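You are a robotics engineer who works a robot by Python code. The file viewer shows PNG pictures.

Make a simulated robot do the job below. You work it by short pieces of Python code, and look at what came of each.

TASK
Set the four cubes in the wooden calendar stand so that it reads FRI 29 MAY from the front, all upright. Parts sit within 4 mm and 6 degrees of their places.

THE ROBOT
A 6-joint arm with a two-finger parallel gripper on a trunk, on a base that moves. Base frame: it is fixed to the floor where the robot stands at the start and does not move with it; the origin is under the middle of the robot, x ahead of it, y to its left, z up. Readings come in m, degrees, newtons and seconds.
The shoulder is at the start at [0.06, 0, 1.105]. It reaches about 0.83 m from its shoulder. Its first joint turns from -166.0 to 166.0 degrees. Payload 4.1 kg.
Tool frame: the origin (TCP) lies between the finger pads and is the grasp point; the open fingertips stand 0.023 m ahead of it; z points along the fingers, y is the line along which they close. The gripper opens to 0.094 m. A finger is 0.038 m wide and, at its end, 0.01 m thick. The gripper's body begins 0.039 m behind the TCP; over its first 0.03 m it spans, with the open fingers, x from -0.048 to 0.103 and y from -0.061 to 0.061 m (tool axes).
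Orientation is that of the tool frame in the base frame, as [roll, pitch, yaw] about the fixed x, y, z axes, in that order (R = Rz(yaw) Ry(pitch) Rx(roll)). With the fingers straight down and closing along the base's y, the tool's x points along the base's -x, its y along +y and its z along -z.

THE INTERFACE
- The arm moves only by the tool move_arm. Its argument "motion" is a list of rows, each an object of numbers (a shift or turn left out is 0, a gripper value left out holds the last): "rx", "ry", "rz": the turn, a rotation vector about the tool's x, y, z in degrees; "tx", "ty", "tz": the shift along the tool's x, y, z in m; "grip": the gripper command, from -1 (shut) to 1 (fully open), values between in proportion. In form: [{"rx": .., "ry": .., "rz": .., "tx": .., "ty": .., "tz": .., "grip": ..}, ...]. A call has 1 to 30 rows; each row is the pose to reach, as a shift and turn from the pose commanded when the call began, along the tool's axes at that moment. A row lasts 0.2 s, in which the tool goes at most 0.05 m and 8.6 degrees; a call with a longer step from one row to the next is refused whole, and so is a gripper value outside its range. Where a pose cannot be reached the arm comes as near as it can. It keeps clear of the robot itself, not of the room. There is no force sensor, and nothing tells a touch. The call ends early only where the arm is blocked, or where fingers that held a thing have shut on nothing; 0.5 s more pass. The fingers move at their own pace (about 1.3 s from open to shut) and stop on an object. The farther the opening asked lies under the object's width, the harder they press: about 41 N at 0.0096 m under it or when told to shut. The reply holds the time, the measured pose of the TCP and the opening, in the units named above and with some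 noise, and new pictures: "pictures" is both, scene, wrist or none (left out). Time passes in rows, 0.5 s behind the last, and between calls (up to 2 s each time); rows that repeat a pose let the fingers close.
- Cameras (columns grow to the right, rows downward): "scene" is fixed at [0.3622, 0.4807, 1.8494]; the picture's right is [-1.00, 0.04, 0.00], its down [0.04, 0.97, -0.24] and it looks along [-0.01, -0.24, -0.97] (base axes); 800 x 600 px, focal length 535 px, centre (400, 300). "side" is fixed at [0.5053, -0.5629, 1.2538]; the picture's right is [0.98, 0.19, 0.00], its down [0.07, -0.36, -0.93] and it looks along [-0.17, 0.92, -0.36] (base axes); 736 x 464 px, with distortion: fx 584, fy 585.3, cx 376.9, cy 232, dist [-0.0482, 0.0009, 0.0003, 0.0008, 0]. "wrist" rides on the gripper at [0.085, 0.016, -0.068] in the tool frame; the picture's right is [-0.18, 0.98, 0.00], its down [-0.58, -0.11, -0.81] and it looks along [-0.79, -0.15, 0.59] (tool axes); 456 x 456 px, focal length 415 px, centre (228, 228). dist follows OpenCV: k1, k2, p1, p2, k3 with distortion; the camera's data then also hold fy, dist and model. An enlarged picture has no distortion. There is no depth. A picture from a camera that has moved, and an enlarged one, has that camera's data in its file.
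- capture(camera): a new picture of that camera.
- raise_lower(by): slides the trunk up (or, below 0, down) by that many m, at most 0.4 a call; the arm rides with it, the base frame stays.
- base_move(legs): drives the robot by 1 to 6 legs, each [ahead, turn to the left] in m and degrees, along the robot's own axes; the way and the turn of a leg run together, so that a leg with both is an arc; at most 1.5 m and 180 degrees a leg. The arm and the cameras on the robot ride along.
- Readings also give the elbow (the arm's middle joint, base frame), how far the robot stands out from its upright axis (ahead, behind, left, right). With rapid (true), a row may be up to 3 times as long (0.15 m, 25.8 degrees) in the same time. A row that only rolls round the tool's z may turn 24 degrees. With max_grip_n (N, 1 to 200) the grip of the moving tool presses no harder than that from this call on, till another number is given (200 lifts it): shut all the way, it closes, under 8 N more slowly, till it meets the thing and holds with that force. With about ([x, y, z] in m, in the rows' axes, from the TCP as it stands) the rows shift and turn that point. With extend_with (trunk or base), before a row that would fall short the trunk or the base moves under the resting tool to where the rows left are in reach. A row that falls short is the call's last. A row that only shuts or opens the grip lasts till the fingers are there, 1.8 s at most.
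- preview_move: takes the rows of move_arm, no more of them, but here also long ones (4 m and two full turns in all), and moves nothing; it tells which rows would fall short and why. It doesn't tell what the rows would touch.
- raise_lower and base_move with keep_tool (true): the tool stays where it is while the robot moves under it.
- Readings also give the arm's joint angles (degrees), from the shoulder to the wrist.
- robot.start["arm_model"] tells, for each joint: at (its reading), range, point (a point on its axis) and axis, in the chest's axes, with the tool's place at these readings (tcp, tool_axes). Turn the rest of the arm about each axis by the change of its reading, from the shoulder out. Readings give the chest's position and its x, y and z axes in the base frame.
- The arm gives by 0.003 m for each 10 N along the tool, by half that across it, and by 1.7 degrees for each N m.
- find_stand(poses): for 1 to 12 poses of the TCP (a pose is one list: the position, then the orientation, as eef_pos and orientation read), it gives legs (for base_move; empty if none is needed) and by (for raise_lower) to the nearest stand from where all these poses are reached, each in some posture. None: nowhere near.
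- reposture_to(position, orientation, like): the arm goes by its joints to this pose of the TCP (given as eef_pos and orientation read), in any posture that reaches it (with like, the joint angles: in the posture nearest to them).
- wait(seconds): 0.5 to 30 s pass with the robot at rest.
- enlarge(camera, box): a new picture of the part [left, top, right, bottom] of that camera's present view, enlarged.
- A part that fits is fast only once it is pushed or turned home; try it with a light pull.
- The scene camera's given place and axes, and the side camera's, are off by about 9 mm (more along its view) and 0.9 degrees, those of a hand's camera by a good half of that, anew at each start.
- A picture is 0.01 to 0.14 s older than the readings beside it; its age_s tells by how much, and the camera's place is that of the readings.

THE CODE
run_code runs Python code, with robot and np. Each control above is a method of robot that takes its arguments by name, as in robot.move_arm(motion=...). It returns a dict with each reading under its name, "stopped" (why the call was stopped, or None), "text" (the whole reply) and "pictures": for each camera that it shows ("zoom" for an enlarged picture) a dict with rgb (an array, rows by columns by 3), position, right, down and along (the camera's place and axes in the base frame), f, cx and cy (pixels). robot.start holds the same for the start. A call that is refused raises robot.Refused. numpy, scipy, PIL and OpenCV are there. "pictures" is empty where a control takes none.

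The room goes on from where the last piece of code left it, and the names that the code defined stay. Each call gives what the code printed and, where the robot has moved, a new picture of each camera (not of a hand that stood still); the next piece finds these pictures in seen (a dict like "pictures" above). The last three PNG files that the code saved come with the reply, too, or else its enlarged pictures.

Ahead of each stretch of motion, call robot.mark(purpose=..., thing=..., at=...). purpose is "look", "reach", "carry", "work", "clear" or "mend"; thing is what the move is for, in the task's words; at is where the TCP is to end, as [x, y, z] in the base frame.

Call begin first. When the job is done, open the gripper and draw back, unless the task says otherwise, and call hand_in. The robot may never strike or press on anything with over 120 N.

Request:
begin()

```text
The code runs in /workdir/runs/start0.
clock: 0.0
eef_pos: [-0.017, 0.3751, 1.0717]
orientation: [-179.9, 0.0, 180.0]
width: 0.094
joint angles: [-101.8, 8.6, 0.0, 115.4, 0.0, 55.9, 101.7]
elbow: [0.0423, 0.0782, 1.4092]
trunk travel left (down, up): [-0.535, 0.055]
robot x, y, heading: [-0.002, -0.0028, -0.1]
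stands out: [0.255, 0.255, 0.435, 0.268]
chest position: [-0.0007, 0.0004, 1.1055]
chest axes: [[1.0, 0.0, 0.0001], [0.0, 1.0, -0.0001], [-0.0001, 0.0001, 1.0]]
at 0 s; pictures: scene, wrist, side
```

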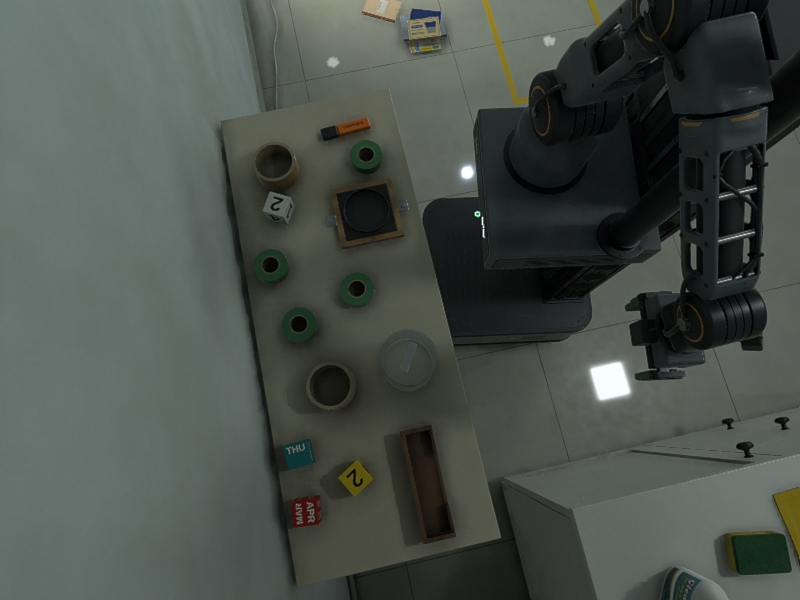

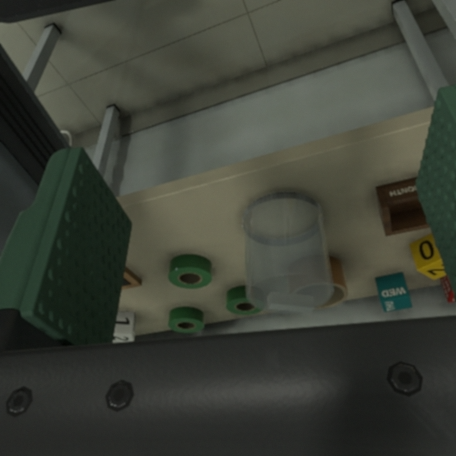

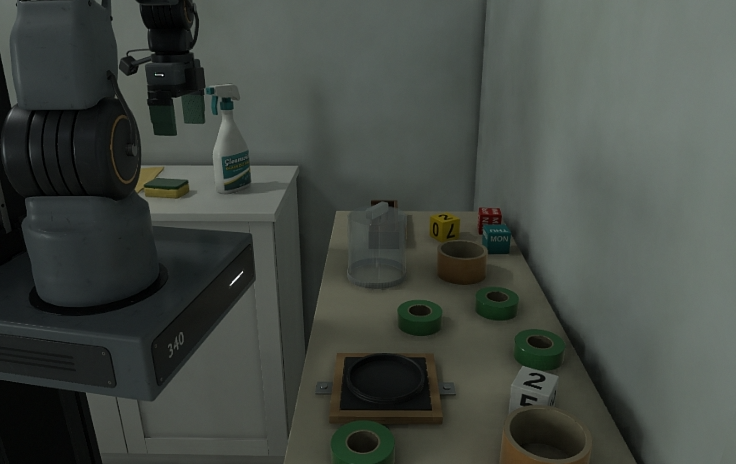

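```python
from PIL import Image
import cv2, json
print({k:v for k,v in robot.start.items() if k!='pictures'})
for c,p in robot.start['pictures'].items():
    print(c,{k:v for k,v in p.items() if k!='rgb'})
def zoom(cam,box,name=None):
    r=robot.enlarge(camera=cam,box=box)
    p=r['pictures']['zoom']
    if name: Image.fromarray(p['rgb']).save(name)
    return p
z1=zoom('scene',[260,410,480,575],'z1.png')
z2=zoom('scene',[240,175,320,235],'z2.png')
z3=zoom('side',[410,190,530,270],'z3.png')
print({k:v for k,v in z1.items() if k!='rgb'}, z1['rgb'].shape)
```

```text
{'stopped': None, 'text': 'clock: 0.0\neef_pos: [-0.017, 0.3751, 1.0717]\norientation: [-179.9, 0.0, 180.0]\nwidth: 0.094\njoint angles: [-101.8, 8.6, 0.0, 115.4, 0.0, 55.9, 101.7]\nelbow: [0.0423, 0.0782, 1.4092]\ntrunk travel left (down, up): [-0.535, 0.055]\nrobot x, y, heading: [-0.002, -0.0028, -0.1]\nstands out: [0.255, 0.255, 0.435, 0.268]\nchest position: [-0.0007, 0.0004, 1.1055]\nchest axes: [[1.0, 0.0, 0.0001], [0.0, 1.0, -0.0001], [-0.0001, 0.0001, 1.0]]', 'clock': 0.0, 'eef_pos': [-0.017, 0.3751, 1.0717], 'orientation': [-179.9, 0.0, 180.0], 'width': 0.094, 'joint angles': [-101.8, 8.6, 0.0, 115.4, 0.0, 55.9, 101.7], 'elbow': [0.0423, 0.0782, 1.4092], 'trunk travel left (down, up)': [-0.535, 0.055], 'robot x, y, heading': [-0.002, -0.0028, -0.1], 'stands out': [0.255, 0.255, 0.435, 0.268], 'chest position': [-0.0007, 0.0004, 1.1055], 'chest axes': [[1.0, 0.0, 0.0001], [0.0, 1.0, -0.0001], [-0.0001, 0.0001, 1.0]], 'arm_model': {'at': [-101.76, 8.65, 0.0, 115.43, 0.0, 55.92, 101.75], 'range': [[-164.0, 164.0], [-84.0, 118.0], [0.0, 0.0], [2.0, 147.0], [-164.0, 164.0], [-115.0, 115.0], [-172.0, 172.0]], 'point': [[0.0601, -0.0001, -0.1608], [0.0601, -0.0002, 0.0001], [0.0572, 0.0136, 0.0926], [0.0432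, 0.0808, 0.3032], [0.0209, 0.1881, 0.2729], [-0.0178, 0.3739, 0.1446], [-0.0178, 0.3739, 0.0746]], 'axis': [[-0.0001, 0.0001, -1.0], [-0.979, -0.2038, 0.0], [0.0, 0.0, 0.0], [-0.979, -0.2038, 0.0], [-0.1688, 0.811, -0.5601], [-0.979, -0.2038, 0.0], [-0.0001, 0.0002, -1.0]], 'slides': [False, False, False, False, False, False, False], 'tcp': [-0.0178, 0.3739, -0.0324], 'tool_axes': [[-1.0, -0.0001, 0.0001], [-0.0001, 1.0, 0.0002], [-0.0001, 0.0002, -1.0]]}}
scene {'position': array([0.3622, 0.4807, 1.8494]), 'right': array([-0.9992,  0.0393,  0.    ]), 'down': array([ 0.0381,  0.971 , -0.236 ]), 'along': array([-0.0093, -0.2358, -0.9718]), 'f': 535.3, 'cx': 400.0, 'cy': 300.0, 'age_s': 0.037}
wrist {'position': array([-0.1027,  0.3904,  1.1409]), 'right': array([ 0.184 ,  0.9829, -0.0011]), 'down': array([ 0.5808, -0.1078,  0.8069]), 'along': array([ 0.793 , -0.1491, -0.5907]), 'f': 415.2, 'cx': 228.0, 'cy': 228.0, 'age_s': 0.032}
side {'position': array([ 0.5053, -0.5629,  1.2538]), 'right': array([0.9826, 0.1859, 0.    ]), 'down': array([ 0.0677, -0.358 , -0.9313]), 'along': array([-0.1731,  0.915 , -0.3643]), 'f': 584.0, 'cx': 376.9, 'cy': 232.0, 'fy': 585.3, 'dist': array([-0.0482,  0.0009,  0.0003,  0.0008,  0.    ]), 'model': 'radial', 'age_s': 0.028}
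{'position': array([0.3622, 0.4807, 1.8494]), 'right': array([-0.9992,  0.0393,  0.    ]), 'down': array([ 0.0381,  0.971 , -0.236 ]), 'along': array([-0.0093, -0.2358, -0.9718]), 'f': 1946.6, 'cx': 509.1, 'cy': -400.0, 'age_s': 0.037} (600, 800, 3)
at 0 s; pictures: z1.png, z2.png, z3.png
```

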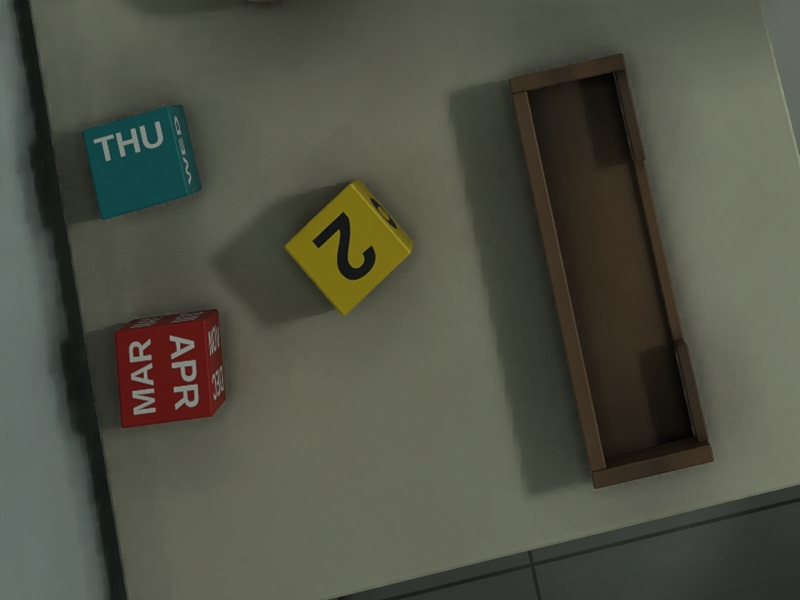

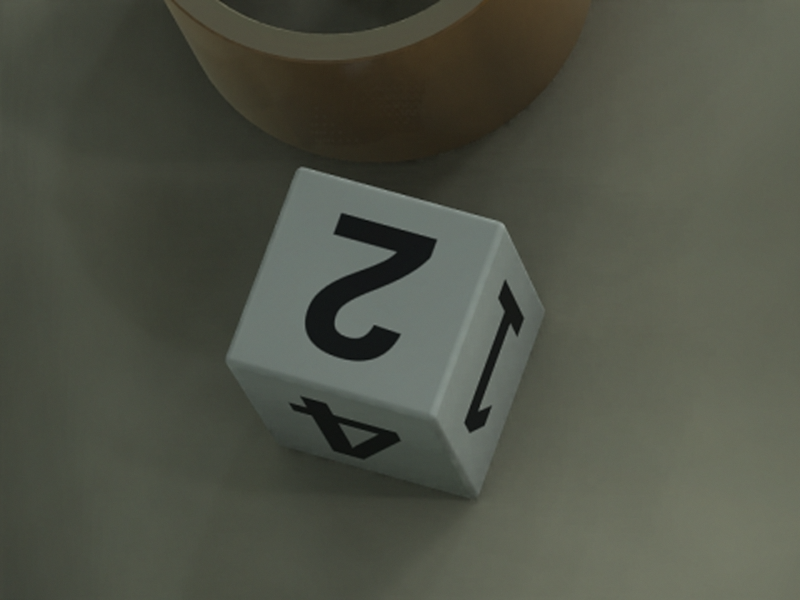

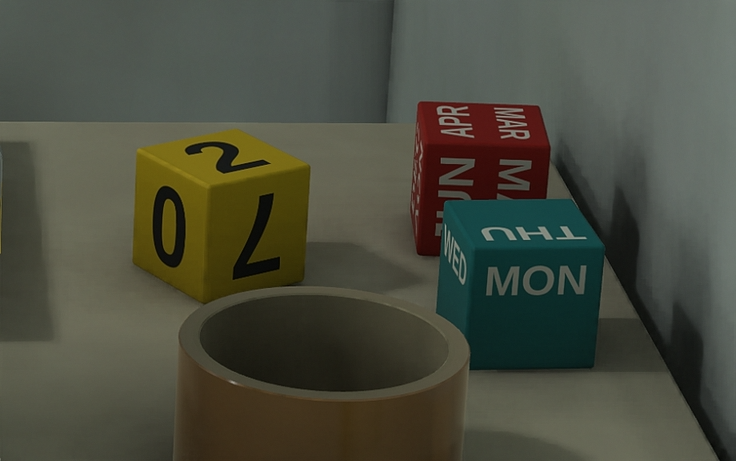

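```python
z4=zoom('wrist',[356,160,456,330],'z1.png')
z5=zoom('side',[490,350,590,425],'z2.png')
z6=zoom('side',[340,180,440,260],'z3.png')
print({k:v for k,v in z4.items() if k!='rgb'}, z4['rgb'].shape)
```

```text
{'position': array([-0.1027,  0.3904,  1.1409]), 'right': array([ 0.184 ,  0.9829, -0.0011]), 'down': array([ 0.5808, -0.1078,  0.8069]), 'along': array([ 0.793 , -0.1491, -0.5907]), 'f': 1113.8, 'cx': -155.6, 'cy': 182.4, 'age_s': 0.032} (456, 456, 3)
at 0 s; pictures: z1.png, z2.png, z3.png
```

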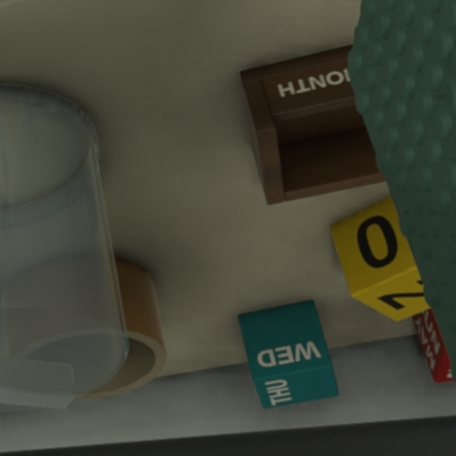

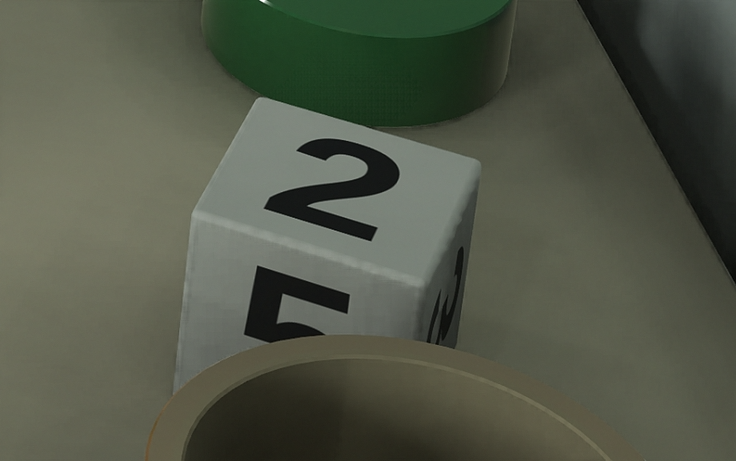

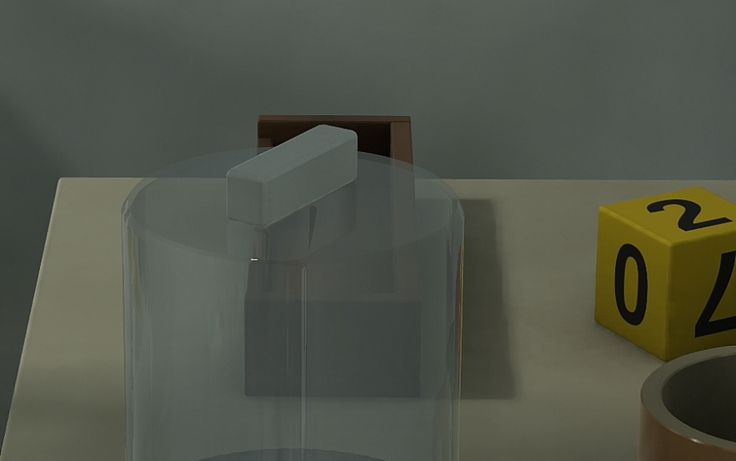

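```python
zt=zoom('scene',[270,430,334,478],'z1.png')
zr=zoom('scene',[274,486,338,534],'z2.png')
zy=zoom('scene',[324,454,388,502],'z3.png')
```

```text
at 0 s; pictures: z1.png, z2.png, z3.png
```

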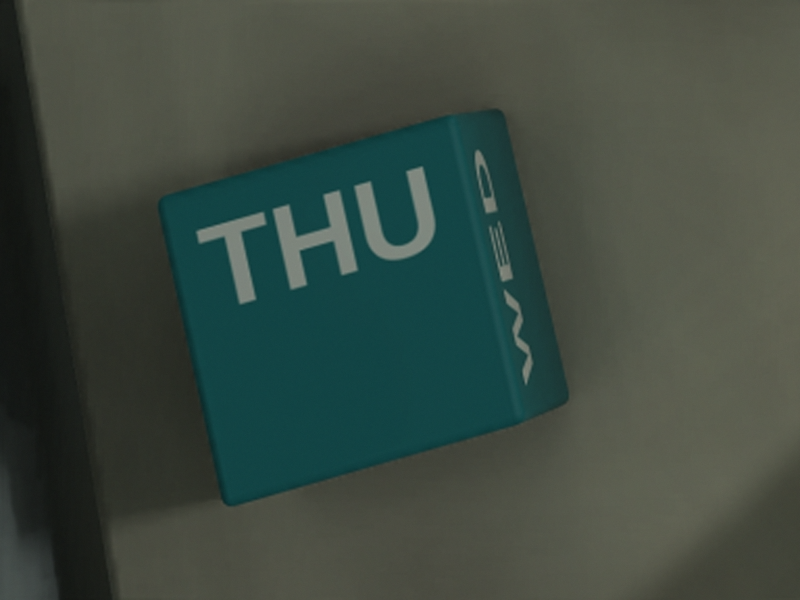

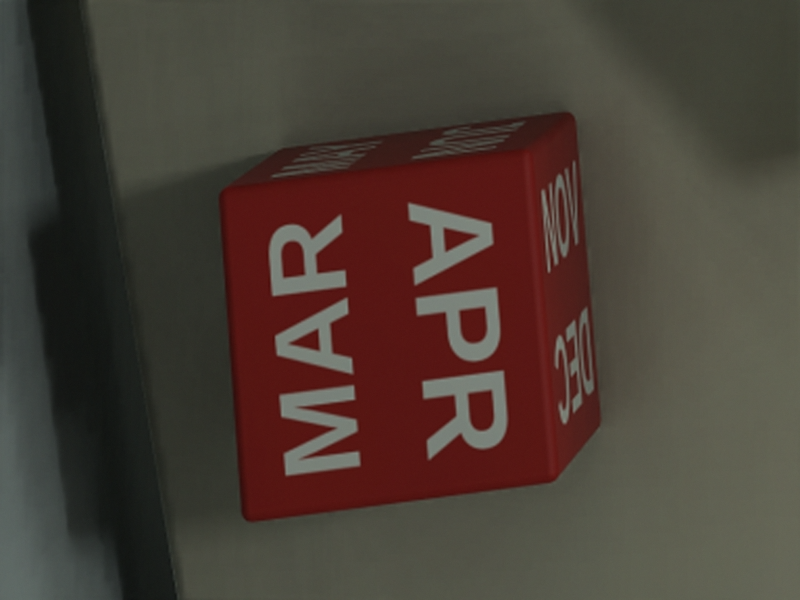

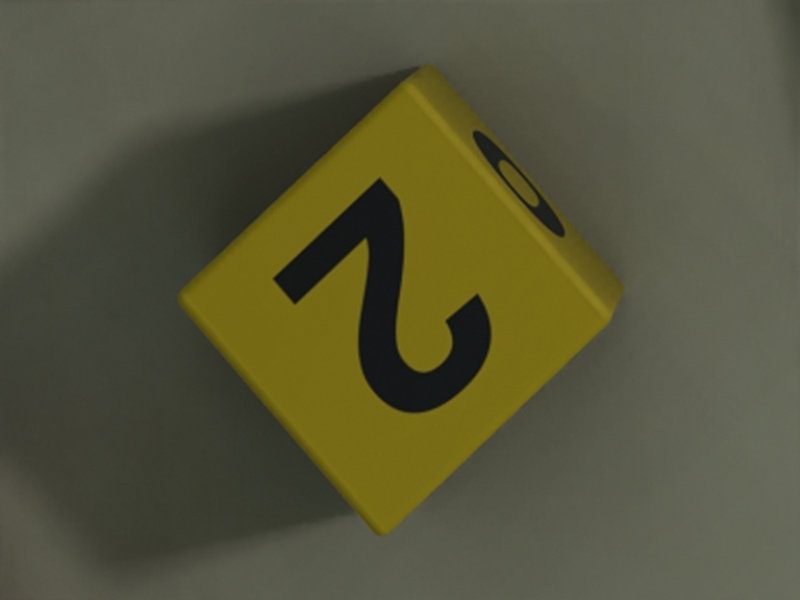

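```python
zs1=zoom('scene',[380,415,460,475],'z1.png')
zs2=zoom('scene',[395,490,475,550],'z2.png')
zs3=zoom('side',[465,198,535,262],'z3.png')
def ray(p,u,v):
    fx=p['f']; fy=p.get('fy',fx)
    if 'dist' in p:
        K=np.array([[fx,0,p['cx']],[0,fy,p['cy']],[0,0,1]])
        x,y=cv2.undistortPoints(np.array([[[u,v]]],float),K,np.array(p['dist']))[0,0]
    else:
        x=(u-p['cx'])/fx; y=(v-p['cy'])/fy
    d=x*np.array(p['right'])+y*np.array(p['down'])+np.array(p['along'])
    return np.array(p['position']),d/np.linalg.norm(d)
def tri(*rays):
    A=np.zeros((3,3));b=np.zeros(3)
    for o,d in rays:
        M=np.eye(3)-np.outer(d,d);A+=M;b+=M@o
    X=np.linalg.solve(A,b)
    return X,[round(float(np.linalg.norm(np.cross(X-o,d))),4) for o,d in rays]
def onz(p,u,v,z):
    o,d=ray(p,u,v); return o+d*(z-o[2])/d[2]
np.set_printoptions(precision=4,suppress=True)
# white top corners
for a,b in [((299,166),(424,287)),((503,222),(191,211)),((436,418),(260,96)),((225,360),(482,160))]:
    print('white',tri(ray(z2,*a),ray(z5,*b)))
for a,b in [((412,80),(210,186)),((178,297),(311,165)),((382,538),(236,128)),((612,320),(136,149))]:
    print('yel',tri(ray(zy,*a),ray(z3,*b)))
for a,b in [((158,200),(605,249)),((455,115),(465,249)),((520,424),(442,200)),((226,507),(573,199))]:
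    print('teal',tri(ray(zt,*a),ray(z3,*b)))
```

```text
white (array([0.6011, 0.0016, 0.8466]), [0.006, 0.006])
white (array([0.5594, 0.0156, 0.8476]), [0.0061, 0.0061])
white (array([0.5733, 0.0574, 0.8472]), [0.0054, 0.0054])
white (array([0.6152, 0.0436, 0.8472]), [0.0058, 0.0058])
yel (array([0.4365, 0.5301, 0.8496]), [0.0048, 0.0048])
yel (array([0.47  , 0.5584, 0.8496]), [0.0052, 0.0052])
yel (array([0.4414, 0.5918, 0.8498]), [0.0054, 0.0054])
yel (array([0.4081, 0.5638, 0.8493]), [0.0054, 0.0054])
teal (array([0.5696, 0.5003, 0.848 ]), [0.0052, 0.0052])
teal (array([0.5254, 0.4899, 0.8488]), [0.0065, 0.0065])
teal (array([0.5165, 0.533 , 0.8493]), [0.0059, 0.0059])
teal (array([0.5595, 0.5429, 0.8491]), [0.0049, 0.0049])
at 0 s; pictures: z1.png, z2.png, z3.png
```

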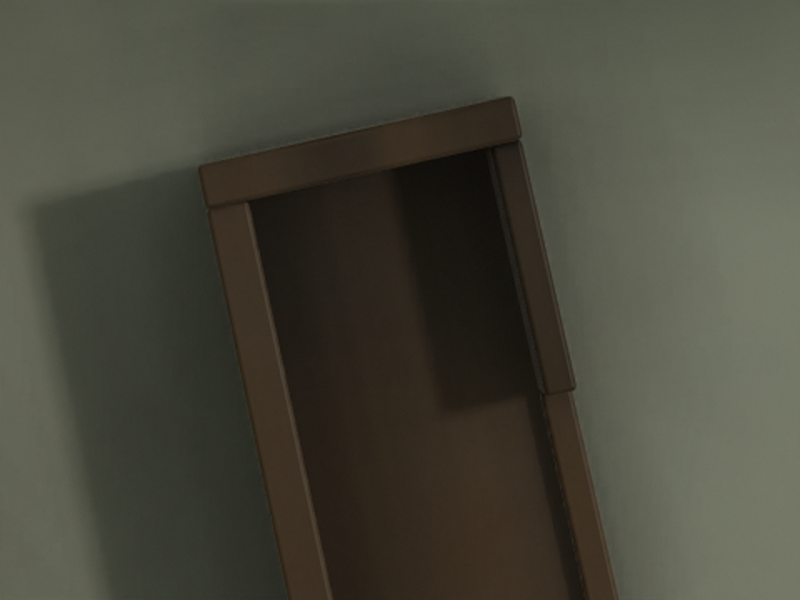

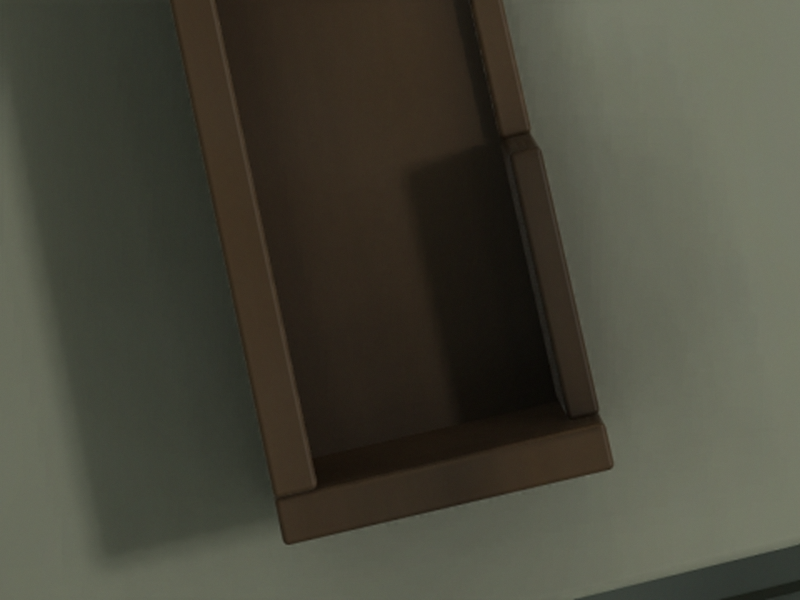

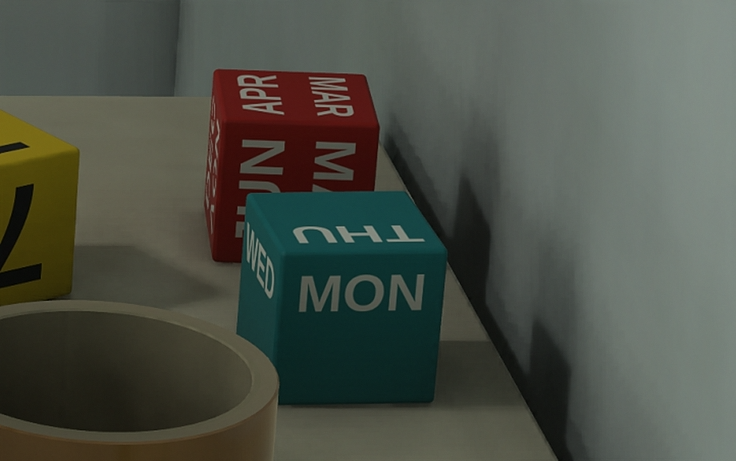

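```python
S=robot.start['pictures']['scene']; SD=robot.start['pictures']['side']; W0=robot.start['pictures']['wrist']
zt0=0.803
for n,uv,z in [('tab',(222,121),zt0),('tab',(389,90),zt0),('tab',(500,538),zt0),('tab',(296,585),zt0),('jar',(408,360),0.93),('tape',(331,386),0.85),('tape2',(274,160),0.85),('g1',(299,324),0.825),('g2',(357,289),0.825),('g3',(270,265),0.825),('g4',(366,154),0.825),('plate',(367,210),0.82),('cab',(503,478),0.9),('cab',(572,511),0.9)]:
    print(n,onz(S,*uv,z))
for uv in [(198,166),(514,96)]: print(onz(zs1,*uv,0.85))
for uv in [(285,546),(614,467)]: print(onz(zs2,*uv,0.85))
print(tri(ray(zs2,285,546),ray(z6,411,116)),tri(ray(zs2,614,467),ray(z6,258,115)))
print(tri(ray(zs1,198,166),ray(z6,421,302)),tri(ray(zs1,514,96),ray(z6,245,301)))
for uv in [(219,190),(530,150),(553,482),(243,522)]: print('red',onz(zr,*uv,0.849))
print('cab',tri(ray(S,572,511),ray(SD,275,212)))
print('tabcorner',tri(ray(S,500,538),ray(z6,58,178)))
print('jar handle',tri(ray(S,409,357),ray(z6,295,150)))
g1=zoom('scene',[610,275,750,390],'z1.png')
g2=zoom('side',[100,30,260,150],'z2.png')
Image.fromarray(W0['rgb']).resize((912,912),Image.LANCZOS).save('z3.png')
```

```text
tab [ 0.7258 -0.1915  0.803 ]
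tab [ 0.3578 -0.2543  0.803 ]
tab [0.1882 0.6782 0.803 ]
tab [0.5578 0.7415 0.803 ]
jar [0.3438 0.3643 0.93  ]
tape [0.4865 0.3967 0.85  ]
tape2 [ 0.5993 -0.0673  0.85  ]
g1 [0.5509 0.2725 0.825 ]
g2 [0.4366 0.2064 0.825 ]
g3 [0.6095 0.1499 0.825 ]
g4 [ 0.4116 -0.0873  0.825 ]
plate [0.4129 0.0373 0.82  ]
cab [0.1915 0.5663 0.9   ]
cab [0.081 0.623 0.9  ]
[0.3626 0.4835 0.85  ]
[0.3047 0.4734 0.85  ]
[0.3291 0.6747 0.85  ]
[0.2714 0.6643 0.85  ]
(array([0.3236, 0.6756, 0.8414]), [0.0053, 0.0053]) (array([0.2651, 0.6649, 0.8414]), [0.0057, 0.0057])
(array([0.3572, 0.4827, 0.8401]), [0.0055, 0.0055]) (array([0.2988, 0.4724, 0.8399]), [0.0055, 0.0055])
red [0.5579 0.595  0.849 ]
red [0.5141 0.5914 0.849 ]
red [0.511  0.6353 0.849 ]
red [0.5542 0.6388 0.849 ]
cab (array([0.0472, 0.6352, 0.8078]), [0.0066, 0.0066])
tabcorner (array([0.1819, 0.6764, 0.8056]), [0.0068, 0.0068])
jar handle (array([0.3369, 0.3588, 0.9341]), [0.0051, 0.0051])
at 0 s; pictures: z1.png, z2.png, z3.png
```

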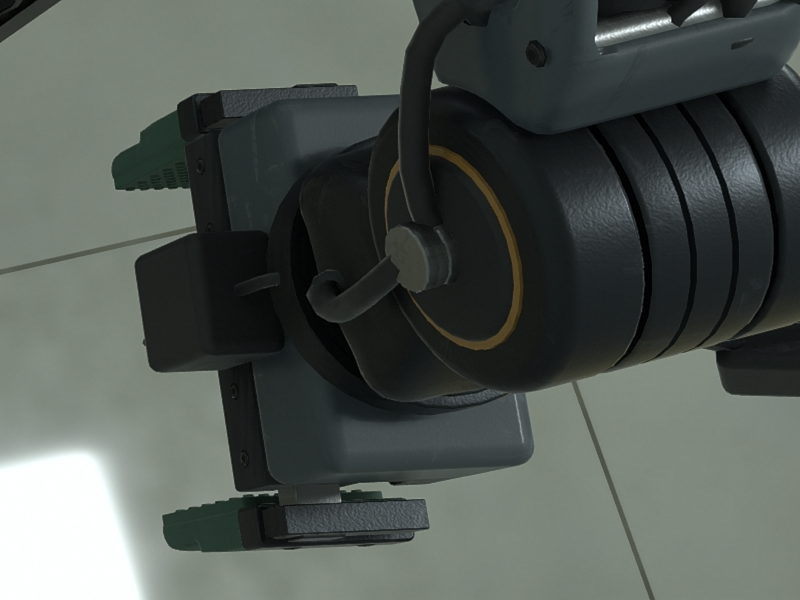

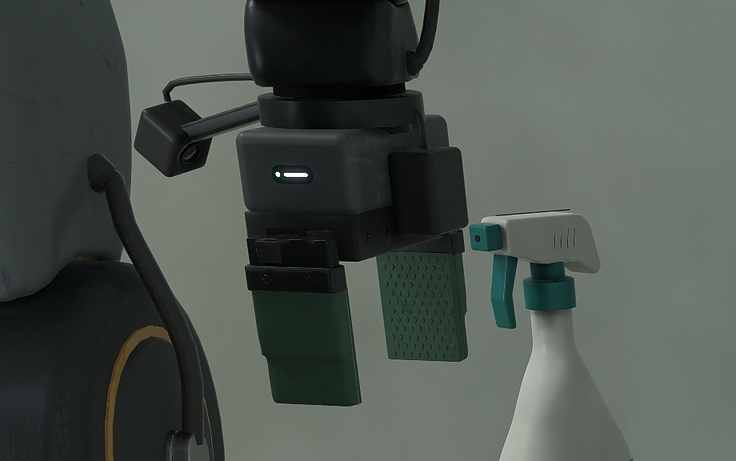

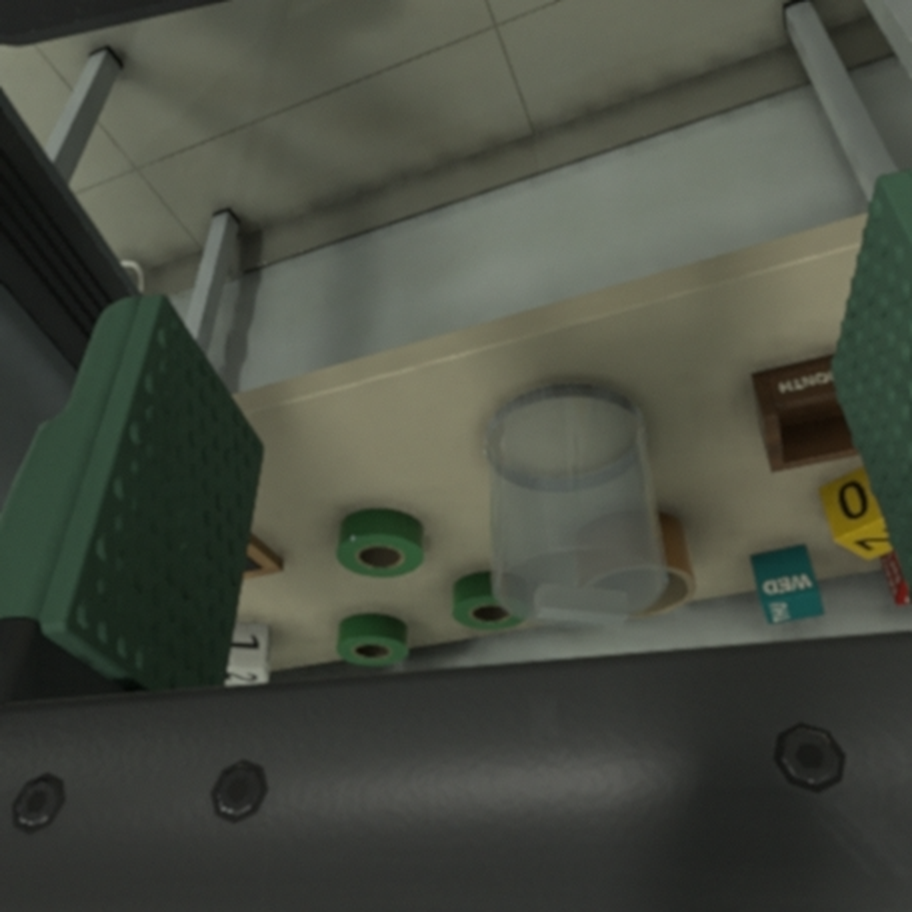

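```python
def bright(p,name,g=0.6):
    a=(255*(p['rgb']/255.)**g).astype(np.uint8); Image.fromarray(a).save(name)
a1=zoom('scene',[400,80,720,380]);bright(a1,'z1.png')
a2=zoom('scene',[280,440,600,600]);bright(a2,'z2.png')
a3=zoom('scene',[180,0,420,180]);bright(a3,'z3.png')
```

```text
at 0 s; pictures: z1.png, z2.png, z3.png
```

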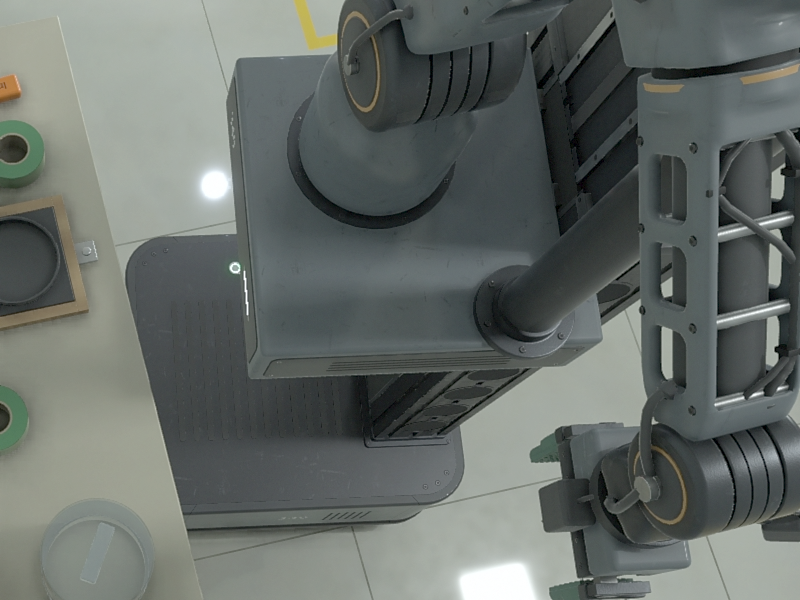

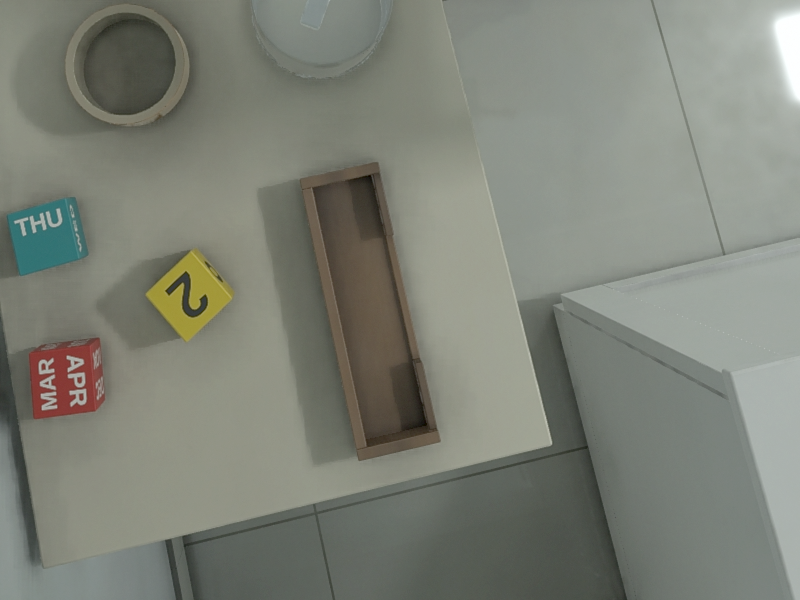

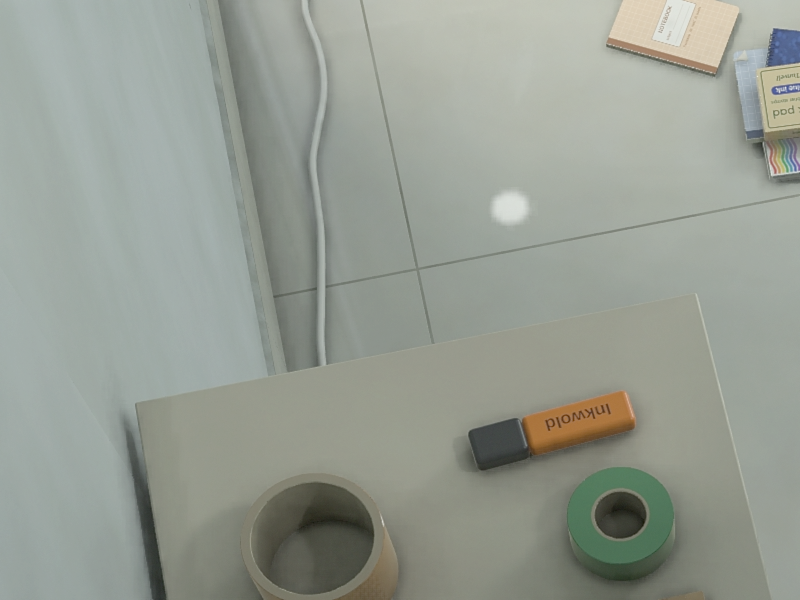

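```python
from scipy.spatial.transform import Rotation as Rot, Slerp
from scipy.optimize import least_squares
def proj(p,X):
    X=np.atleast_2d(X)-np.array(p['position'])
    x=X@np.array(p['right']);y=X@np.array(p['down']);z=X@np.array(p['along'])
    x=x/z;y=y/z
    if 'dist' in p:
        k1,k2,p1,p2,k3=p['dist'];r2=x*x+y*y;k=1+k1*r2+k2*r2*r2
        x,y=x*k+2*p1*x*y+p2*(r2+2*x*x),y*k+p1*(r2+2*y*y)+2*p2*x*y
    return np.c_[x*p['f']+p['cx'],y*p.get('fy',p['f'])+p['cy']]
def pose(r): return np.array(r['eef_pos']),Rot.from_euler('xyz',r['orientation'],degrees=True).as_matrix()
caps=[robot.capture(camera='wrist') for i in range(8)]
for c in caps: print(c.get('eef_pos'),c.get('orientation'),c['pictures']['wrist']['position'],c['pictures']['wrist']['along'],c.get('joint angles'),c.get('clock'))
P0,R0=pose(robot.start)
tips=np.array([[sx*0.019,sy*0.047,0.023] for sy in(-1,1) for sx in (1,-1)])
for n,p in [('g1',g1),('g2',g2),('w',W0)]:
    print(n,proj(p,tips@R0.T+P0))
th=np.radians(10.3);U=np.array([np.cos(th),np.sin(th),0]);V=np.array([-np.sin(th),np.cos(th),0]);Z=np.array([0,0,1.])
uvz=lambda X:np.array([X@U,X@V,X[2]])
print('wall foot',uvz(onz(a3,287,370,0)),uvz(onz(a3,219,5,0)),'skirting top',uvz(onz(a3,268,373,0.08)),uvz(onz(a2,184,540,0)),uvz(onz(a2,165,542,0.08)))
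print('chest',onz(a1,238,58,0.944),onz(a1,262,355,0.944),onz(a1,601,340,0.944), 'pole',onz(a1,523,310,0.944))
print('legs',uvz(onz(W0,53,27,0)),uvz(onz(W0,113,108,0)),uvz(onz(W0,399,3,0)))
print('cab',uvz(onz(a2,555,307,0)),uvz(onz(a2,727,371,0.808)))
print(R0.T@(W0['position']-P0), R0.T@W0['right'],R0.T@W0['down'],R0.T@W0['along'])
```

```text
None None [-0.1027  0.3904  1.1409] [ 0.793  -0.1491 -0.5907] None None
None None [-0.1027  0.3904  1.1409] [ 0.793  -0.1491 -0.5907] None None
None None [-0.1027  0.3904  1.1409] [ 0.793  -0.1491 -0.5907] None None
None None [-0.1027  0.3904  1.1409] [ 0.793  -0.1491 -0.5907] None None
None None [-0.1027  0.3904  1.1409] [ 0.793  -0.1491 -0.5907] None None
None None [-0.1027  0.3904  1.1409] [ 0.793  -0.1491 -0.5907] None None
None None [-0.1027  0.3904  1.1409] [ 0.793  -0.1491 -0.5907] None None
None None [-0.1027  0.3904  1.1409] [ 0.793  -0.1491 -0.5907] None None
g1 [[277.5857 217.7039]
 [148.4222 222.6888]
 [327.5677 540.6238]
 [194.8528 545.8901]]
g2 [[301.5677 402.0394]
 [379.5394 405.3276]
 [402.6565 363.073 ]
 [474.941  365.8539]]
w [[ 53.8757 125.1977]
 [109.4186 208.7591]
 [403.8623  69.7544]
 [385.8198 174.6517]]
wall foot [ 0.6885 -0.8815 -0.    ] [ 0.6895 -1.4009  0.    ] skirting top [ 0.6992 -0.8266  0.08  ] [0.6827 0.8139 0.    ] [0.6952 0.7935 0.08  ]
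chest [ 0.1884 -0.1073  0.944 ] [0.1891 0.1898 0.944 ] [-0.1136  0.1877  0.944 ] pole [-0.048   0.1568  0.944 ]
legs [ 0.3594 -0.2729  0.    ] [ 0.6547 -0.2715  0.    ] [0.6358 0.6354 0.    ]
cab [0.152  0.6454 0.    ] [0.1676 0.6121 0.808 ]
[ 0.0857  0.0152 -0.0692] [-0.184   0.9829 -0.0006] [-0.5808 -0.1092 -0.8067] [-0.793  -0.1481  0.591 ]
at 0 s; pictures: none, as the robot has not moved
```

```python
f1=zoom('wrist',[0,130,228,358]);Image.fromarray((255*(f1['rgb']/255.)**.6).astype(np.uint8)).resize((912,912),Image.BICUBIC).save('z1.png')
f2=zoom('side',[145,85,215,140]);bright(f2,'z2.png')
f3=zoom('scene',[615,285,695,385]);bright(f3,'z3.png')
```

```text
at 0 s; pictures: z1.png, z2.png, z3.png
```

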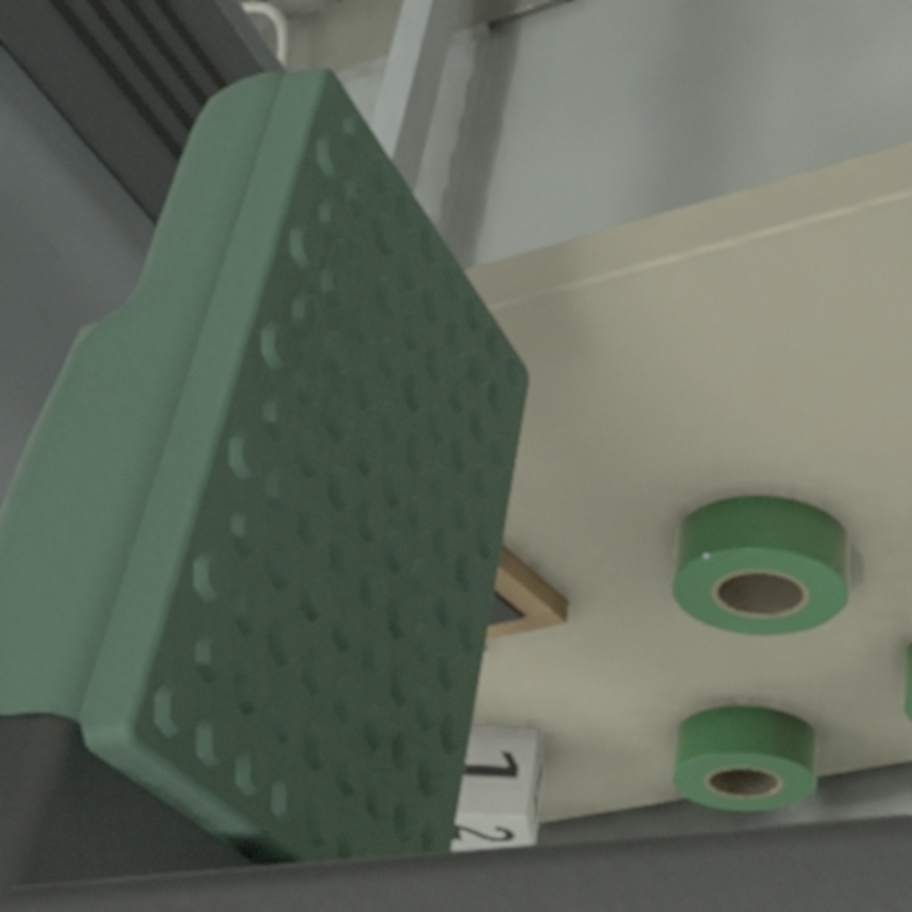

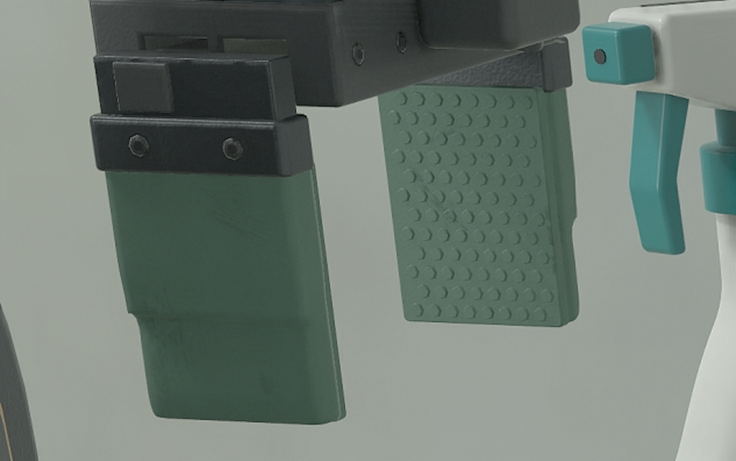

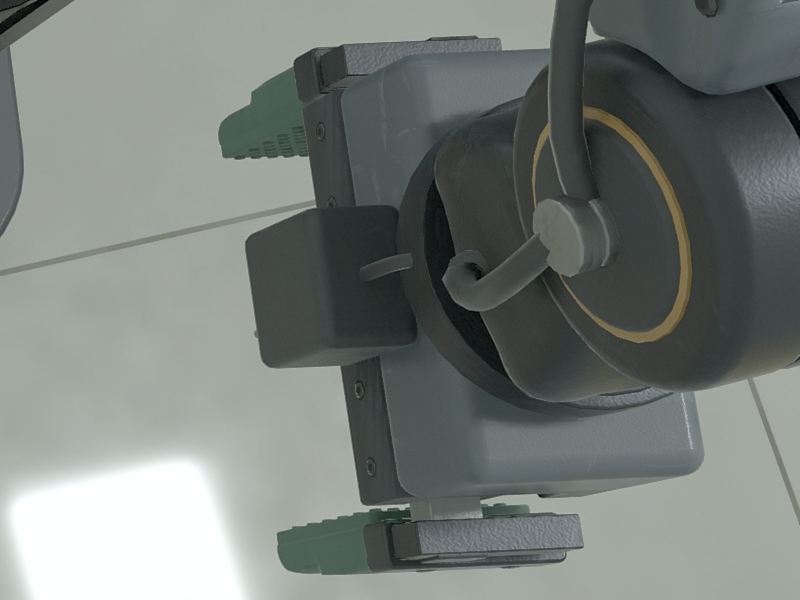

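```python
def corr(p,d):
    Rc=np.c_[p['right'],p['down'],p['along']]
    uu,_,vt=np.linalg.svd(Rc);Rc=uu@vt
    q=dict(p);q['position']=p['position']+Rc@d[:3]
    R2=Rc@Rot.from_rotvec(d[3:6]).as_matrix();q['right'],q['down'],q['along']=R2.T
    return q
def Rz(a): c,s=np.cos(a),np.sin(a);return np.array([[c,-s,0],[s,c,0],[0,0,1.]])
class BA:
    def __init__(s): s.v={};s.pr={};s.f={}
    def add(s,n,val,sig):
        val=np.atleast_1d(np.array(val,float));s.v[n]=val.copy();s.pr[n]=(val.copy(),np.ones_like(val)*sig)
    def solve(s,free=None,verbose=False):
        ks=list(free or s.v);sz=np.cumsum([0]+[len(s.v[k]) for k in ks])
        sc=np.concatenate([s.pr[k][1] for k in ks])
        def un(x):
            v=dict(s.v)
            for i,k in enumerate(ks): v[k]=x[sz[i]:sz[i+1]]
            return v
        def res(x):
            v=un(x)
            return np.concatenate([np.ravel(f(v)) for f in s.f.values()]+[(v[k]-s.pr[k][0])/s.pr[k][1] for k in ks])
        o=least_squares(res,np.concatenate([s.v[k] for k in ks]),x_scale=sc,loss='soft_l1',f_scale=2,max_nfev=40)
        s.v=un(o.x);sd=np.sqrt(np.diag(np.linalg.inv(o.jac.T@o.jac)));s.sd={k:sd[sz[i]:sz[i+1]] for i,k in enumerate(ks)}
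        if verbose:
            for k in ks: print(k,s.v[k],'+-',s.sd[k])
            print({k:round(float(np.sqrt(np.mean(np.square(f(s.v))))),2) for k,f in s.f.items()})
B=BA();rad=np.radians
B.add('scene',np.zeros(6),np.array([.007,.007,.012,.011,.011,.011]));B.add('side',np.zeros(6),np.array([.007,.007,.012,.011,.011,.011]));B.add('wrist',np.zeros(6),np.array([.004,.004,.007,.007,.007,.007]))
B.add('zt',0.803,.02);B.add('a',0.045,.002)
B.add('white',[.587,.0295,rad(-18.5)],np.array([.05,.05,.3]));B.add('yellow',[.439,.561,rad(40)],np.array([.05,.05,.3]))
B.add('teal',[.543,.5165,rad(13)],np.array([.05,.05,.3]));B.add('red',[.534,.615,rad(4.5)],np.array([.05,.05,.3]))
B.add('stand',[.311,.574,rad(10)],np.array([.05,.05,.3]));B.add('sdim',[.059,.196,.035],.01)
B.add('fing',[.0185,.0005,.023],np.array([.0005,.0005,.0004]))
def cc(n,s): return lambda v: (np.array(s)*(v['a'][0]/2-0.0005))@Rz(v[n][2]).T+np.array([v[n][0],v[n][1],v['zt'][0]+v['a'][0]/2])
def sc_(s): return lambda v: (np.array(s)*v['sdim']*[.5,.5,1])@Rz(v['stand'][2]).T+np.array([v['stand'][0],v['stand'][1],v['zt'][0]])
def ft(s,P,R,w): return lambda v: (np.c_[np.array(s)*[v['fing'][0],w/2+v['fing'][1]],np.full(len(s),v['fing'][2])])@R.T+P
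def obs(name,cam,p,fn,px,sig):
    px=np.array(px,float);pp={k:x for k,x in p.items() if k!='rgb'}
    B.f[name]=lambda v:(proj(corr(pp,v[cam]),fn(v))-px)/sig
obs('w_sc','scene',z2,cc('white',[[1,-1,1],[-1,-1,1],[-1,1,1],[1,1,1],[-1,-1,-1],[-1,1,-1]]),[(299,166),(503,222),(436,418),(225,360),(546,311),(478,498)],3)
obs('w_sd','side',z5,cc('white',[[1,-1,1],[-1,-1,1],[-1,1,1],[1,1,1]]),[(424,287),(191,211),(260,96),(482,160)],3)
obs('y_sc','scene',zy,cc('yellow',[[-1,-1,1],[1,-1,1],[1,1,1],[-1,1,1],[-1,-1,-1],[-1,1,-1]]),[(410,79),(178,297),(382,538),(612,320),(430,63),(624,291)],3)
obs('y_sd','side',z3,cc('yellow',[[-1,-1,1],[1,-1,1],[1,1,1],[-1,1,1],[-1,1,-1],[1,-1,-1]]),[(210,186),(311,165),(236,128),(136,149),(133,263),(304,281)],2)
obs('t_sc','scene',zt,cc('teal',[[1,-1,1],[-1,-1,1],[-1,1,1],[1,1,1],[-1,-1,-1],[-1,1,-1]]),[(158,200),(455,115),(520,424),(226,507),(501,108),(569,402)],3)
obs('t_sd','side',zs3,cc('teal',[[1,-1,1],[-1,-1,1],[-1,1,1],[1,1,1],[1,-1,-1]]),[(447,251),(283,251),(248,193),(409,191),(435,402)],2)
obs('t_w','wrist',z4,cc('teal',[[-1,-1,-1],[-1,1,-1],[1,1,1],[1,-1,1]]),[(237.5,314),(314,299),(339,396),(263,408)],1.2)
obs('r_sc','scene',zr,cc('red',[[1,-1,1],[-1,-1,1],[-1,1,1],[1,1,1],[-1,-1,-1],[-1,1,-1]]),[(219,190),(530,150),(553,482),(243,522),(575,111),(602,424)],3)
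obs('r_sd','side',zs3,cc('red',[[1,-1,1],[-1,-1,1],[-1,1,1],[1,1,1],[-1,-1,-1]]),[(380,124),(221,120),(214,69),(366,74),(213,262)],2)
obs('w_w','wrist',f1,cc('white',[[-1,1,-1],[-1,1,1]]),[(536/2,728/2),(529/2,813/2)],2)
obs('s_sc1','scene',zs1,sc_([[1,-1,1],[-1,-1,1]]),[(198,166),(514,96)],2)
obs('s_sc2','scene',zs2,sc_([[1,1,1],[-1,1,1]]),[(285,546),(614,467)],2)
obs('s_sd','side',z6,sc_([[1,1,1],[-1,1,1],[1,-1,1],[-1,-1,1],[1,-1,0],[-1,-1,0]]),[(411,116),(258,115),(421,302),(245,301),(420,398),(245,396)],2)
obs('s_w','wrist',z4,sc_([[-1,-1,0],[1,-1,1]]),[(240,71),(267,205)],1.2)
obs('f_w','wrist',W0,ft([[1,-1],[-1,-1],[1,1],[-1,1]],P0,R0,0.094),[(329/4,130+67/4),(530/4,130+372/4),(438.5,88),(417,182.5)],1.5)
obs('f_sd','side',f2,ft([[-1,-1],[1,1],[-1,1]],P0,R0,0.094),[(346,418),(404,321),(561,327)],3)
obs('f_sc','scene',f3,ft([[-1,-1],[-1,1]],P0,R0,0.094),[(221,157),(277,532)],2)
B.solve(verbose=True)
for n in ['white','yellow','teal','red','stand']: print(n,uvz(np.r_[B.v[n][:2],0]),np.degrees(B.v[n][2]))
```

```text
scene [ 0.0035  0.0027 -0.0047 -0.0054  0.0051  0.0049] +- [0.0041 0.0028 0.0053 0.003  0.0038 0.0033]
side [-0.0011 -0.005   0.0056 -0.0046  0.006  -0.0012] +- [0.0039 0.002  0.0069 0.0012 0.0031 0.002 ]
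wrist [-0.0069 -0.0048 -0.0007 -0.0013 -0.0139  0.0127] +- [0.0005 0.0005 0.001  0.0021 0.0031 0.0026]
zt [0.8006] +- [0.002]
a [0.0452] +- [0.0003]
white [ 0.5842  0.0361 -0.3306] +- [0.004  0.0032 0.0077]
yellow [0.4386 0.5712 0.6947] +- [0.0031 0.002  0.0064]
teal [0.5432 0.5254 0.2206] +- [0.0037 0.0021 0.0059]
red [0.5294 0.6246 0.0761] +- [0.0037 0.0025 0.0062]
stand [0.3098 0.5856 0.1678] +- [0.0023 0.0018 0.0035]
sdim [0.0598 0.1977 0.0353] +- [0.0005 0.0014 0.0005]
fing [0.0184 0.0009 0.023 ] +- [0.0003 0.0003 0.0004]
{'w_sc': 0.4, 'w_sd': 0.42, 'y_sc': 0.39, 'y_sd': 0.39, 't_sc': 0.55, 't_sd': 0.44, 't_w': 0.35, 'r_sc': 0.57, 'r_sd': 0.51, 'w_w': 0.63, 's_sc1': 0.21, 's_sc2': 0.31, 's_sd': 0.17, 's_w': 0.44, 'f_w': 0.71, 'f_sd': 0.32, 'f_sc': 0.33}
white [ 0.5812 -0.0689  0.    ] -18.94383655593982
yellow [0.5337 0.4836 0.    ] 39.804682341343174
teal [0.6284 0.4198 0.    ] 12.641936773107343
red [0.6325 0.5198 0.    ] 4.358248038751674
stand [0.4095 0.5207 0.    ] 9.615085807498723
at 0 s; pictures: none, as the robot has not moved
```

```python
def C(p,cam): return corr(p,B.v[cam])
def ontool(p,u,v,ax,val,P=P0,R=R0):
    o,d=ray(p,u,v);o=R.T@(o-P);d=R.T@d
    return o+d*(val-o[ax])/d[ax]
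G2=C(g2,'side')
for n,px,y in [('cam c',(172,137),.018),('cam low',(168,177),.005),('cam left',(134,147),.008),('cam lowR',(205,165),.028),('box',(428,233),-.017),('box',(467,226),.017),('boxtop',(460,147),.017),('body',(237,134),-.047),('body',(357,143),-.047),('bodylow',(356,261),-.047),('flange',(258,100),0),('flange',(423,97),0),('w',(246,10),0),('w',(415,10),0),('cable',(438,5),0)]:
    print(n,ontool(G2,*px,1,y))
G1=C(g1,'scene')
print(ontool(G1,405,258,2,-.177),ontool(G1,452,245,2,-.177),ontool(C(S,'scene'),767,318,2,-.21),ontool(G1,520,390,2,-.177),ontool(G1,450,88,2,-.177))
AM=robot.start['arm_model'];JI=[0,1,3,4,5,6]
q0=np.array(AM['at'])[JI];JP=np.array(AM['point'])[JI];JA=np.array(AM['axis'])[JI];JA/=np.linalg.norm(JA,axis=1)[:,None];JL=np.array(AM['range'])[JI]
def rod(a,t):
    K=np.array([[0,-a[2],a[1]],[a[2],0,-a[0]],[-a[1],a[0],0]]);return np.eye(3)+np.sin(t)*K+(1-np.cos(t))*K@K
def fk(q,ch):
    R=ch[1].copy();t=ch[0].copy();pts=[];axs=[]
    for i in range(6):
        pts.append(R@JP[i]+t);axs.append(R@JA[i])
        Ri=rod(JA[i],rad(q[i]-q0[i]));t=t+R@(JP[i]-Ri@JP[i]);R=R@Ri
    return R@np.array(AM['tcp'])+t,R@np.array(AM['tool_axes']).T,np.array(pts),np.array(axs)
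def ik(P,R,q,ch):
    q=np.array(q,float)
    for it in range(60):
        p,r,pts,axs=fk(q,ch)
        e=np.r_[P-p,0.2*Rot.from_matrix(R@r.T).as_rotvec()]
        if np.linalg.norm(e)<2e-5:break
        J=np.r_[np.cross(axs,p-pts).T,0.2*axs.T]
        dq=np.degrees(np.linalg.solve(J.T@J+1e-5*np.eye(6),J.T@e));q+=dq*min(1,15/np.abs(dq).max())
    return q,np.linalg.norm(e)
def chest(r): return np.array(r['chest position']),np.array(r['chest axes']).T
CH=chest(robot.start);print(fk(q0,CH)[0],P0)
a4=zoom('side',[0,0,300,190]);bright(a4,'z1.png')
a5=zoom('scene',[600,0,800,390]);bright(a5,'z2.png')
Sc=C(S,'scene');Sd=C(SD,'side')
for n,a,b in [('g1',(299,324),(497,297)),('g2',(357,289),(420,310)),('g3',(270,265),(539,342)),('g4',(366,154),(363,440)),('tape',(331,386),(462,249)),('tape2',(274,160),(547,432))]: print(n,tri(ray(Sc,*a),ray(Sd,*b)))
print('jar',tri(ray(Sc,409,357),ray(C(z6,'side'),295,150)),tri(ray(C(a1,'scene'),97,553),ray(C(z6,'side'),293,206)))
A3=C(a3,'scene');A2=C(a2,'scene')
tc=np.array([onz(A3,136,404,.8),onz(A3,697,293,.8),onz(A2,551,445,.8),onz(A2,42,568,.8)]);print(tc,np.degrees(np.arctan2(*(tc[2]-tc[1])[:2])),np.degrees(np.arctan2(*(tc[3]-tc[0])[:2])))
th=rad(10.0);U=np.array([np.cos(th),np.sin(th),0]);V=np.array([-np.sin(th),np.cos(th),0])
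print([uvz(t) for t in tc])
print('wall foot',uvz(onz(A3,287,370,0)),uvz(onz(A3,219,5,0)),'skirting top',uvz(onz(A3,268,373,0.08)),uvz(onz(A2,184,540,0)),uvz(onz(A2,165,542,0.08)))
print('cab',uvz(tri(ray(A2,727,371),ray(Sd,275,212))[0]),'room corner',uvz(onz(A2,184,540,0)))
```

```text
cam c [ 0.0972  0.018  -0.0823]
cam low [ 0.0938  0.005  -0.0659]
cam left [ 0.1107  0.008  -0.0786]
cam lowR [ 0.0888  0.028  -0.0689]
box [-0.0433 -0.017  -0.0475]
box [-0.0452  0.017  -0.0461]
boxtop [-0.0457  0.017  -0.081 ]
body [ 0.0241 -0.047  -0.0911]
body [-0.031  -0.047  -0.0886]
bodylow [-0.0239 -0.047  -0.0391]
flange [ 0.0404  0.     -0.1012]
flange [-0.0391  0.     -0.1038]
w [ 0.0404  0.     -0.1392]
w [-0.0398  0.     -0.1401]
cable [-0.0508  0.     -0.1423]
[-0.0454  0.0092 -0.177 ] [-0.0345  0.0068 -0.177 ] [ 0.0318  0.0117 -0.21  ] [-0.0251  0.0395 -0.177 ] [-0.0289 -0.0287 -0.177 ]
[-0.0185  0.3743  1.0731] [-0.017   0.3751  1.0717]
g1 (array([0.5431, 0.2803, 0.824 ]), [0.0002, 0.0002])
g2 (array([0.4283, 0.2149, 0.8248]), [0.0002, 0.0002])
g3 (array([0.5999, 0.1575, 0.8244]), [0.0011, 0.0011])
g4 (array([ 0.4013, -0.0774,  0.8267]), [0.0001, 0.0001])
tape (array([0.4802, 0.405 , 0.8482]), [0.0005, 0.0005])
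tape2 (array([ 0.5891, -0.059 ,  0.8505]), [0.0, 0.0])
jar (array([0.3347, 0.3681, 0.9314]), [0.0002, 0.0002]) (array([0.3349, 0.365 , 0.9149]), [0.0, 0.0])
[[ 0.7179 -0.1848  0.8   ]
 [ 0.3459 -0.2519  0.8   ]
 [ 0.1802  0.6907  0.8   ]
 [ 0.5523  0.7557  0.8   ]] -9.970507318179443 -9.99038114958683
[array([ 0.675 , -0.3066,  0.8   ]), array([ 0.2969, -0.3081,  0.8   ]), array([0.2974, 0.6489, 0.8   ]), array([0.6751, 0.6483, 0.8   ])]
wall foot [ 0.6776 -0.8607  0.    ] [ 0.6778 -1.3758 -0.    ] skirting top [ 0.6885 -0.8064  0.08  ] [0.6743 0.833  0.    ] [0.687  0.8121 0.08  ]
cab [0.157  0.6273 0.8038] room corner [0.6743 0.833  0.    ]
at 0 s; pictures: z1.png, z2.png
```

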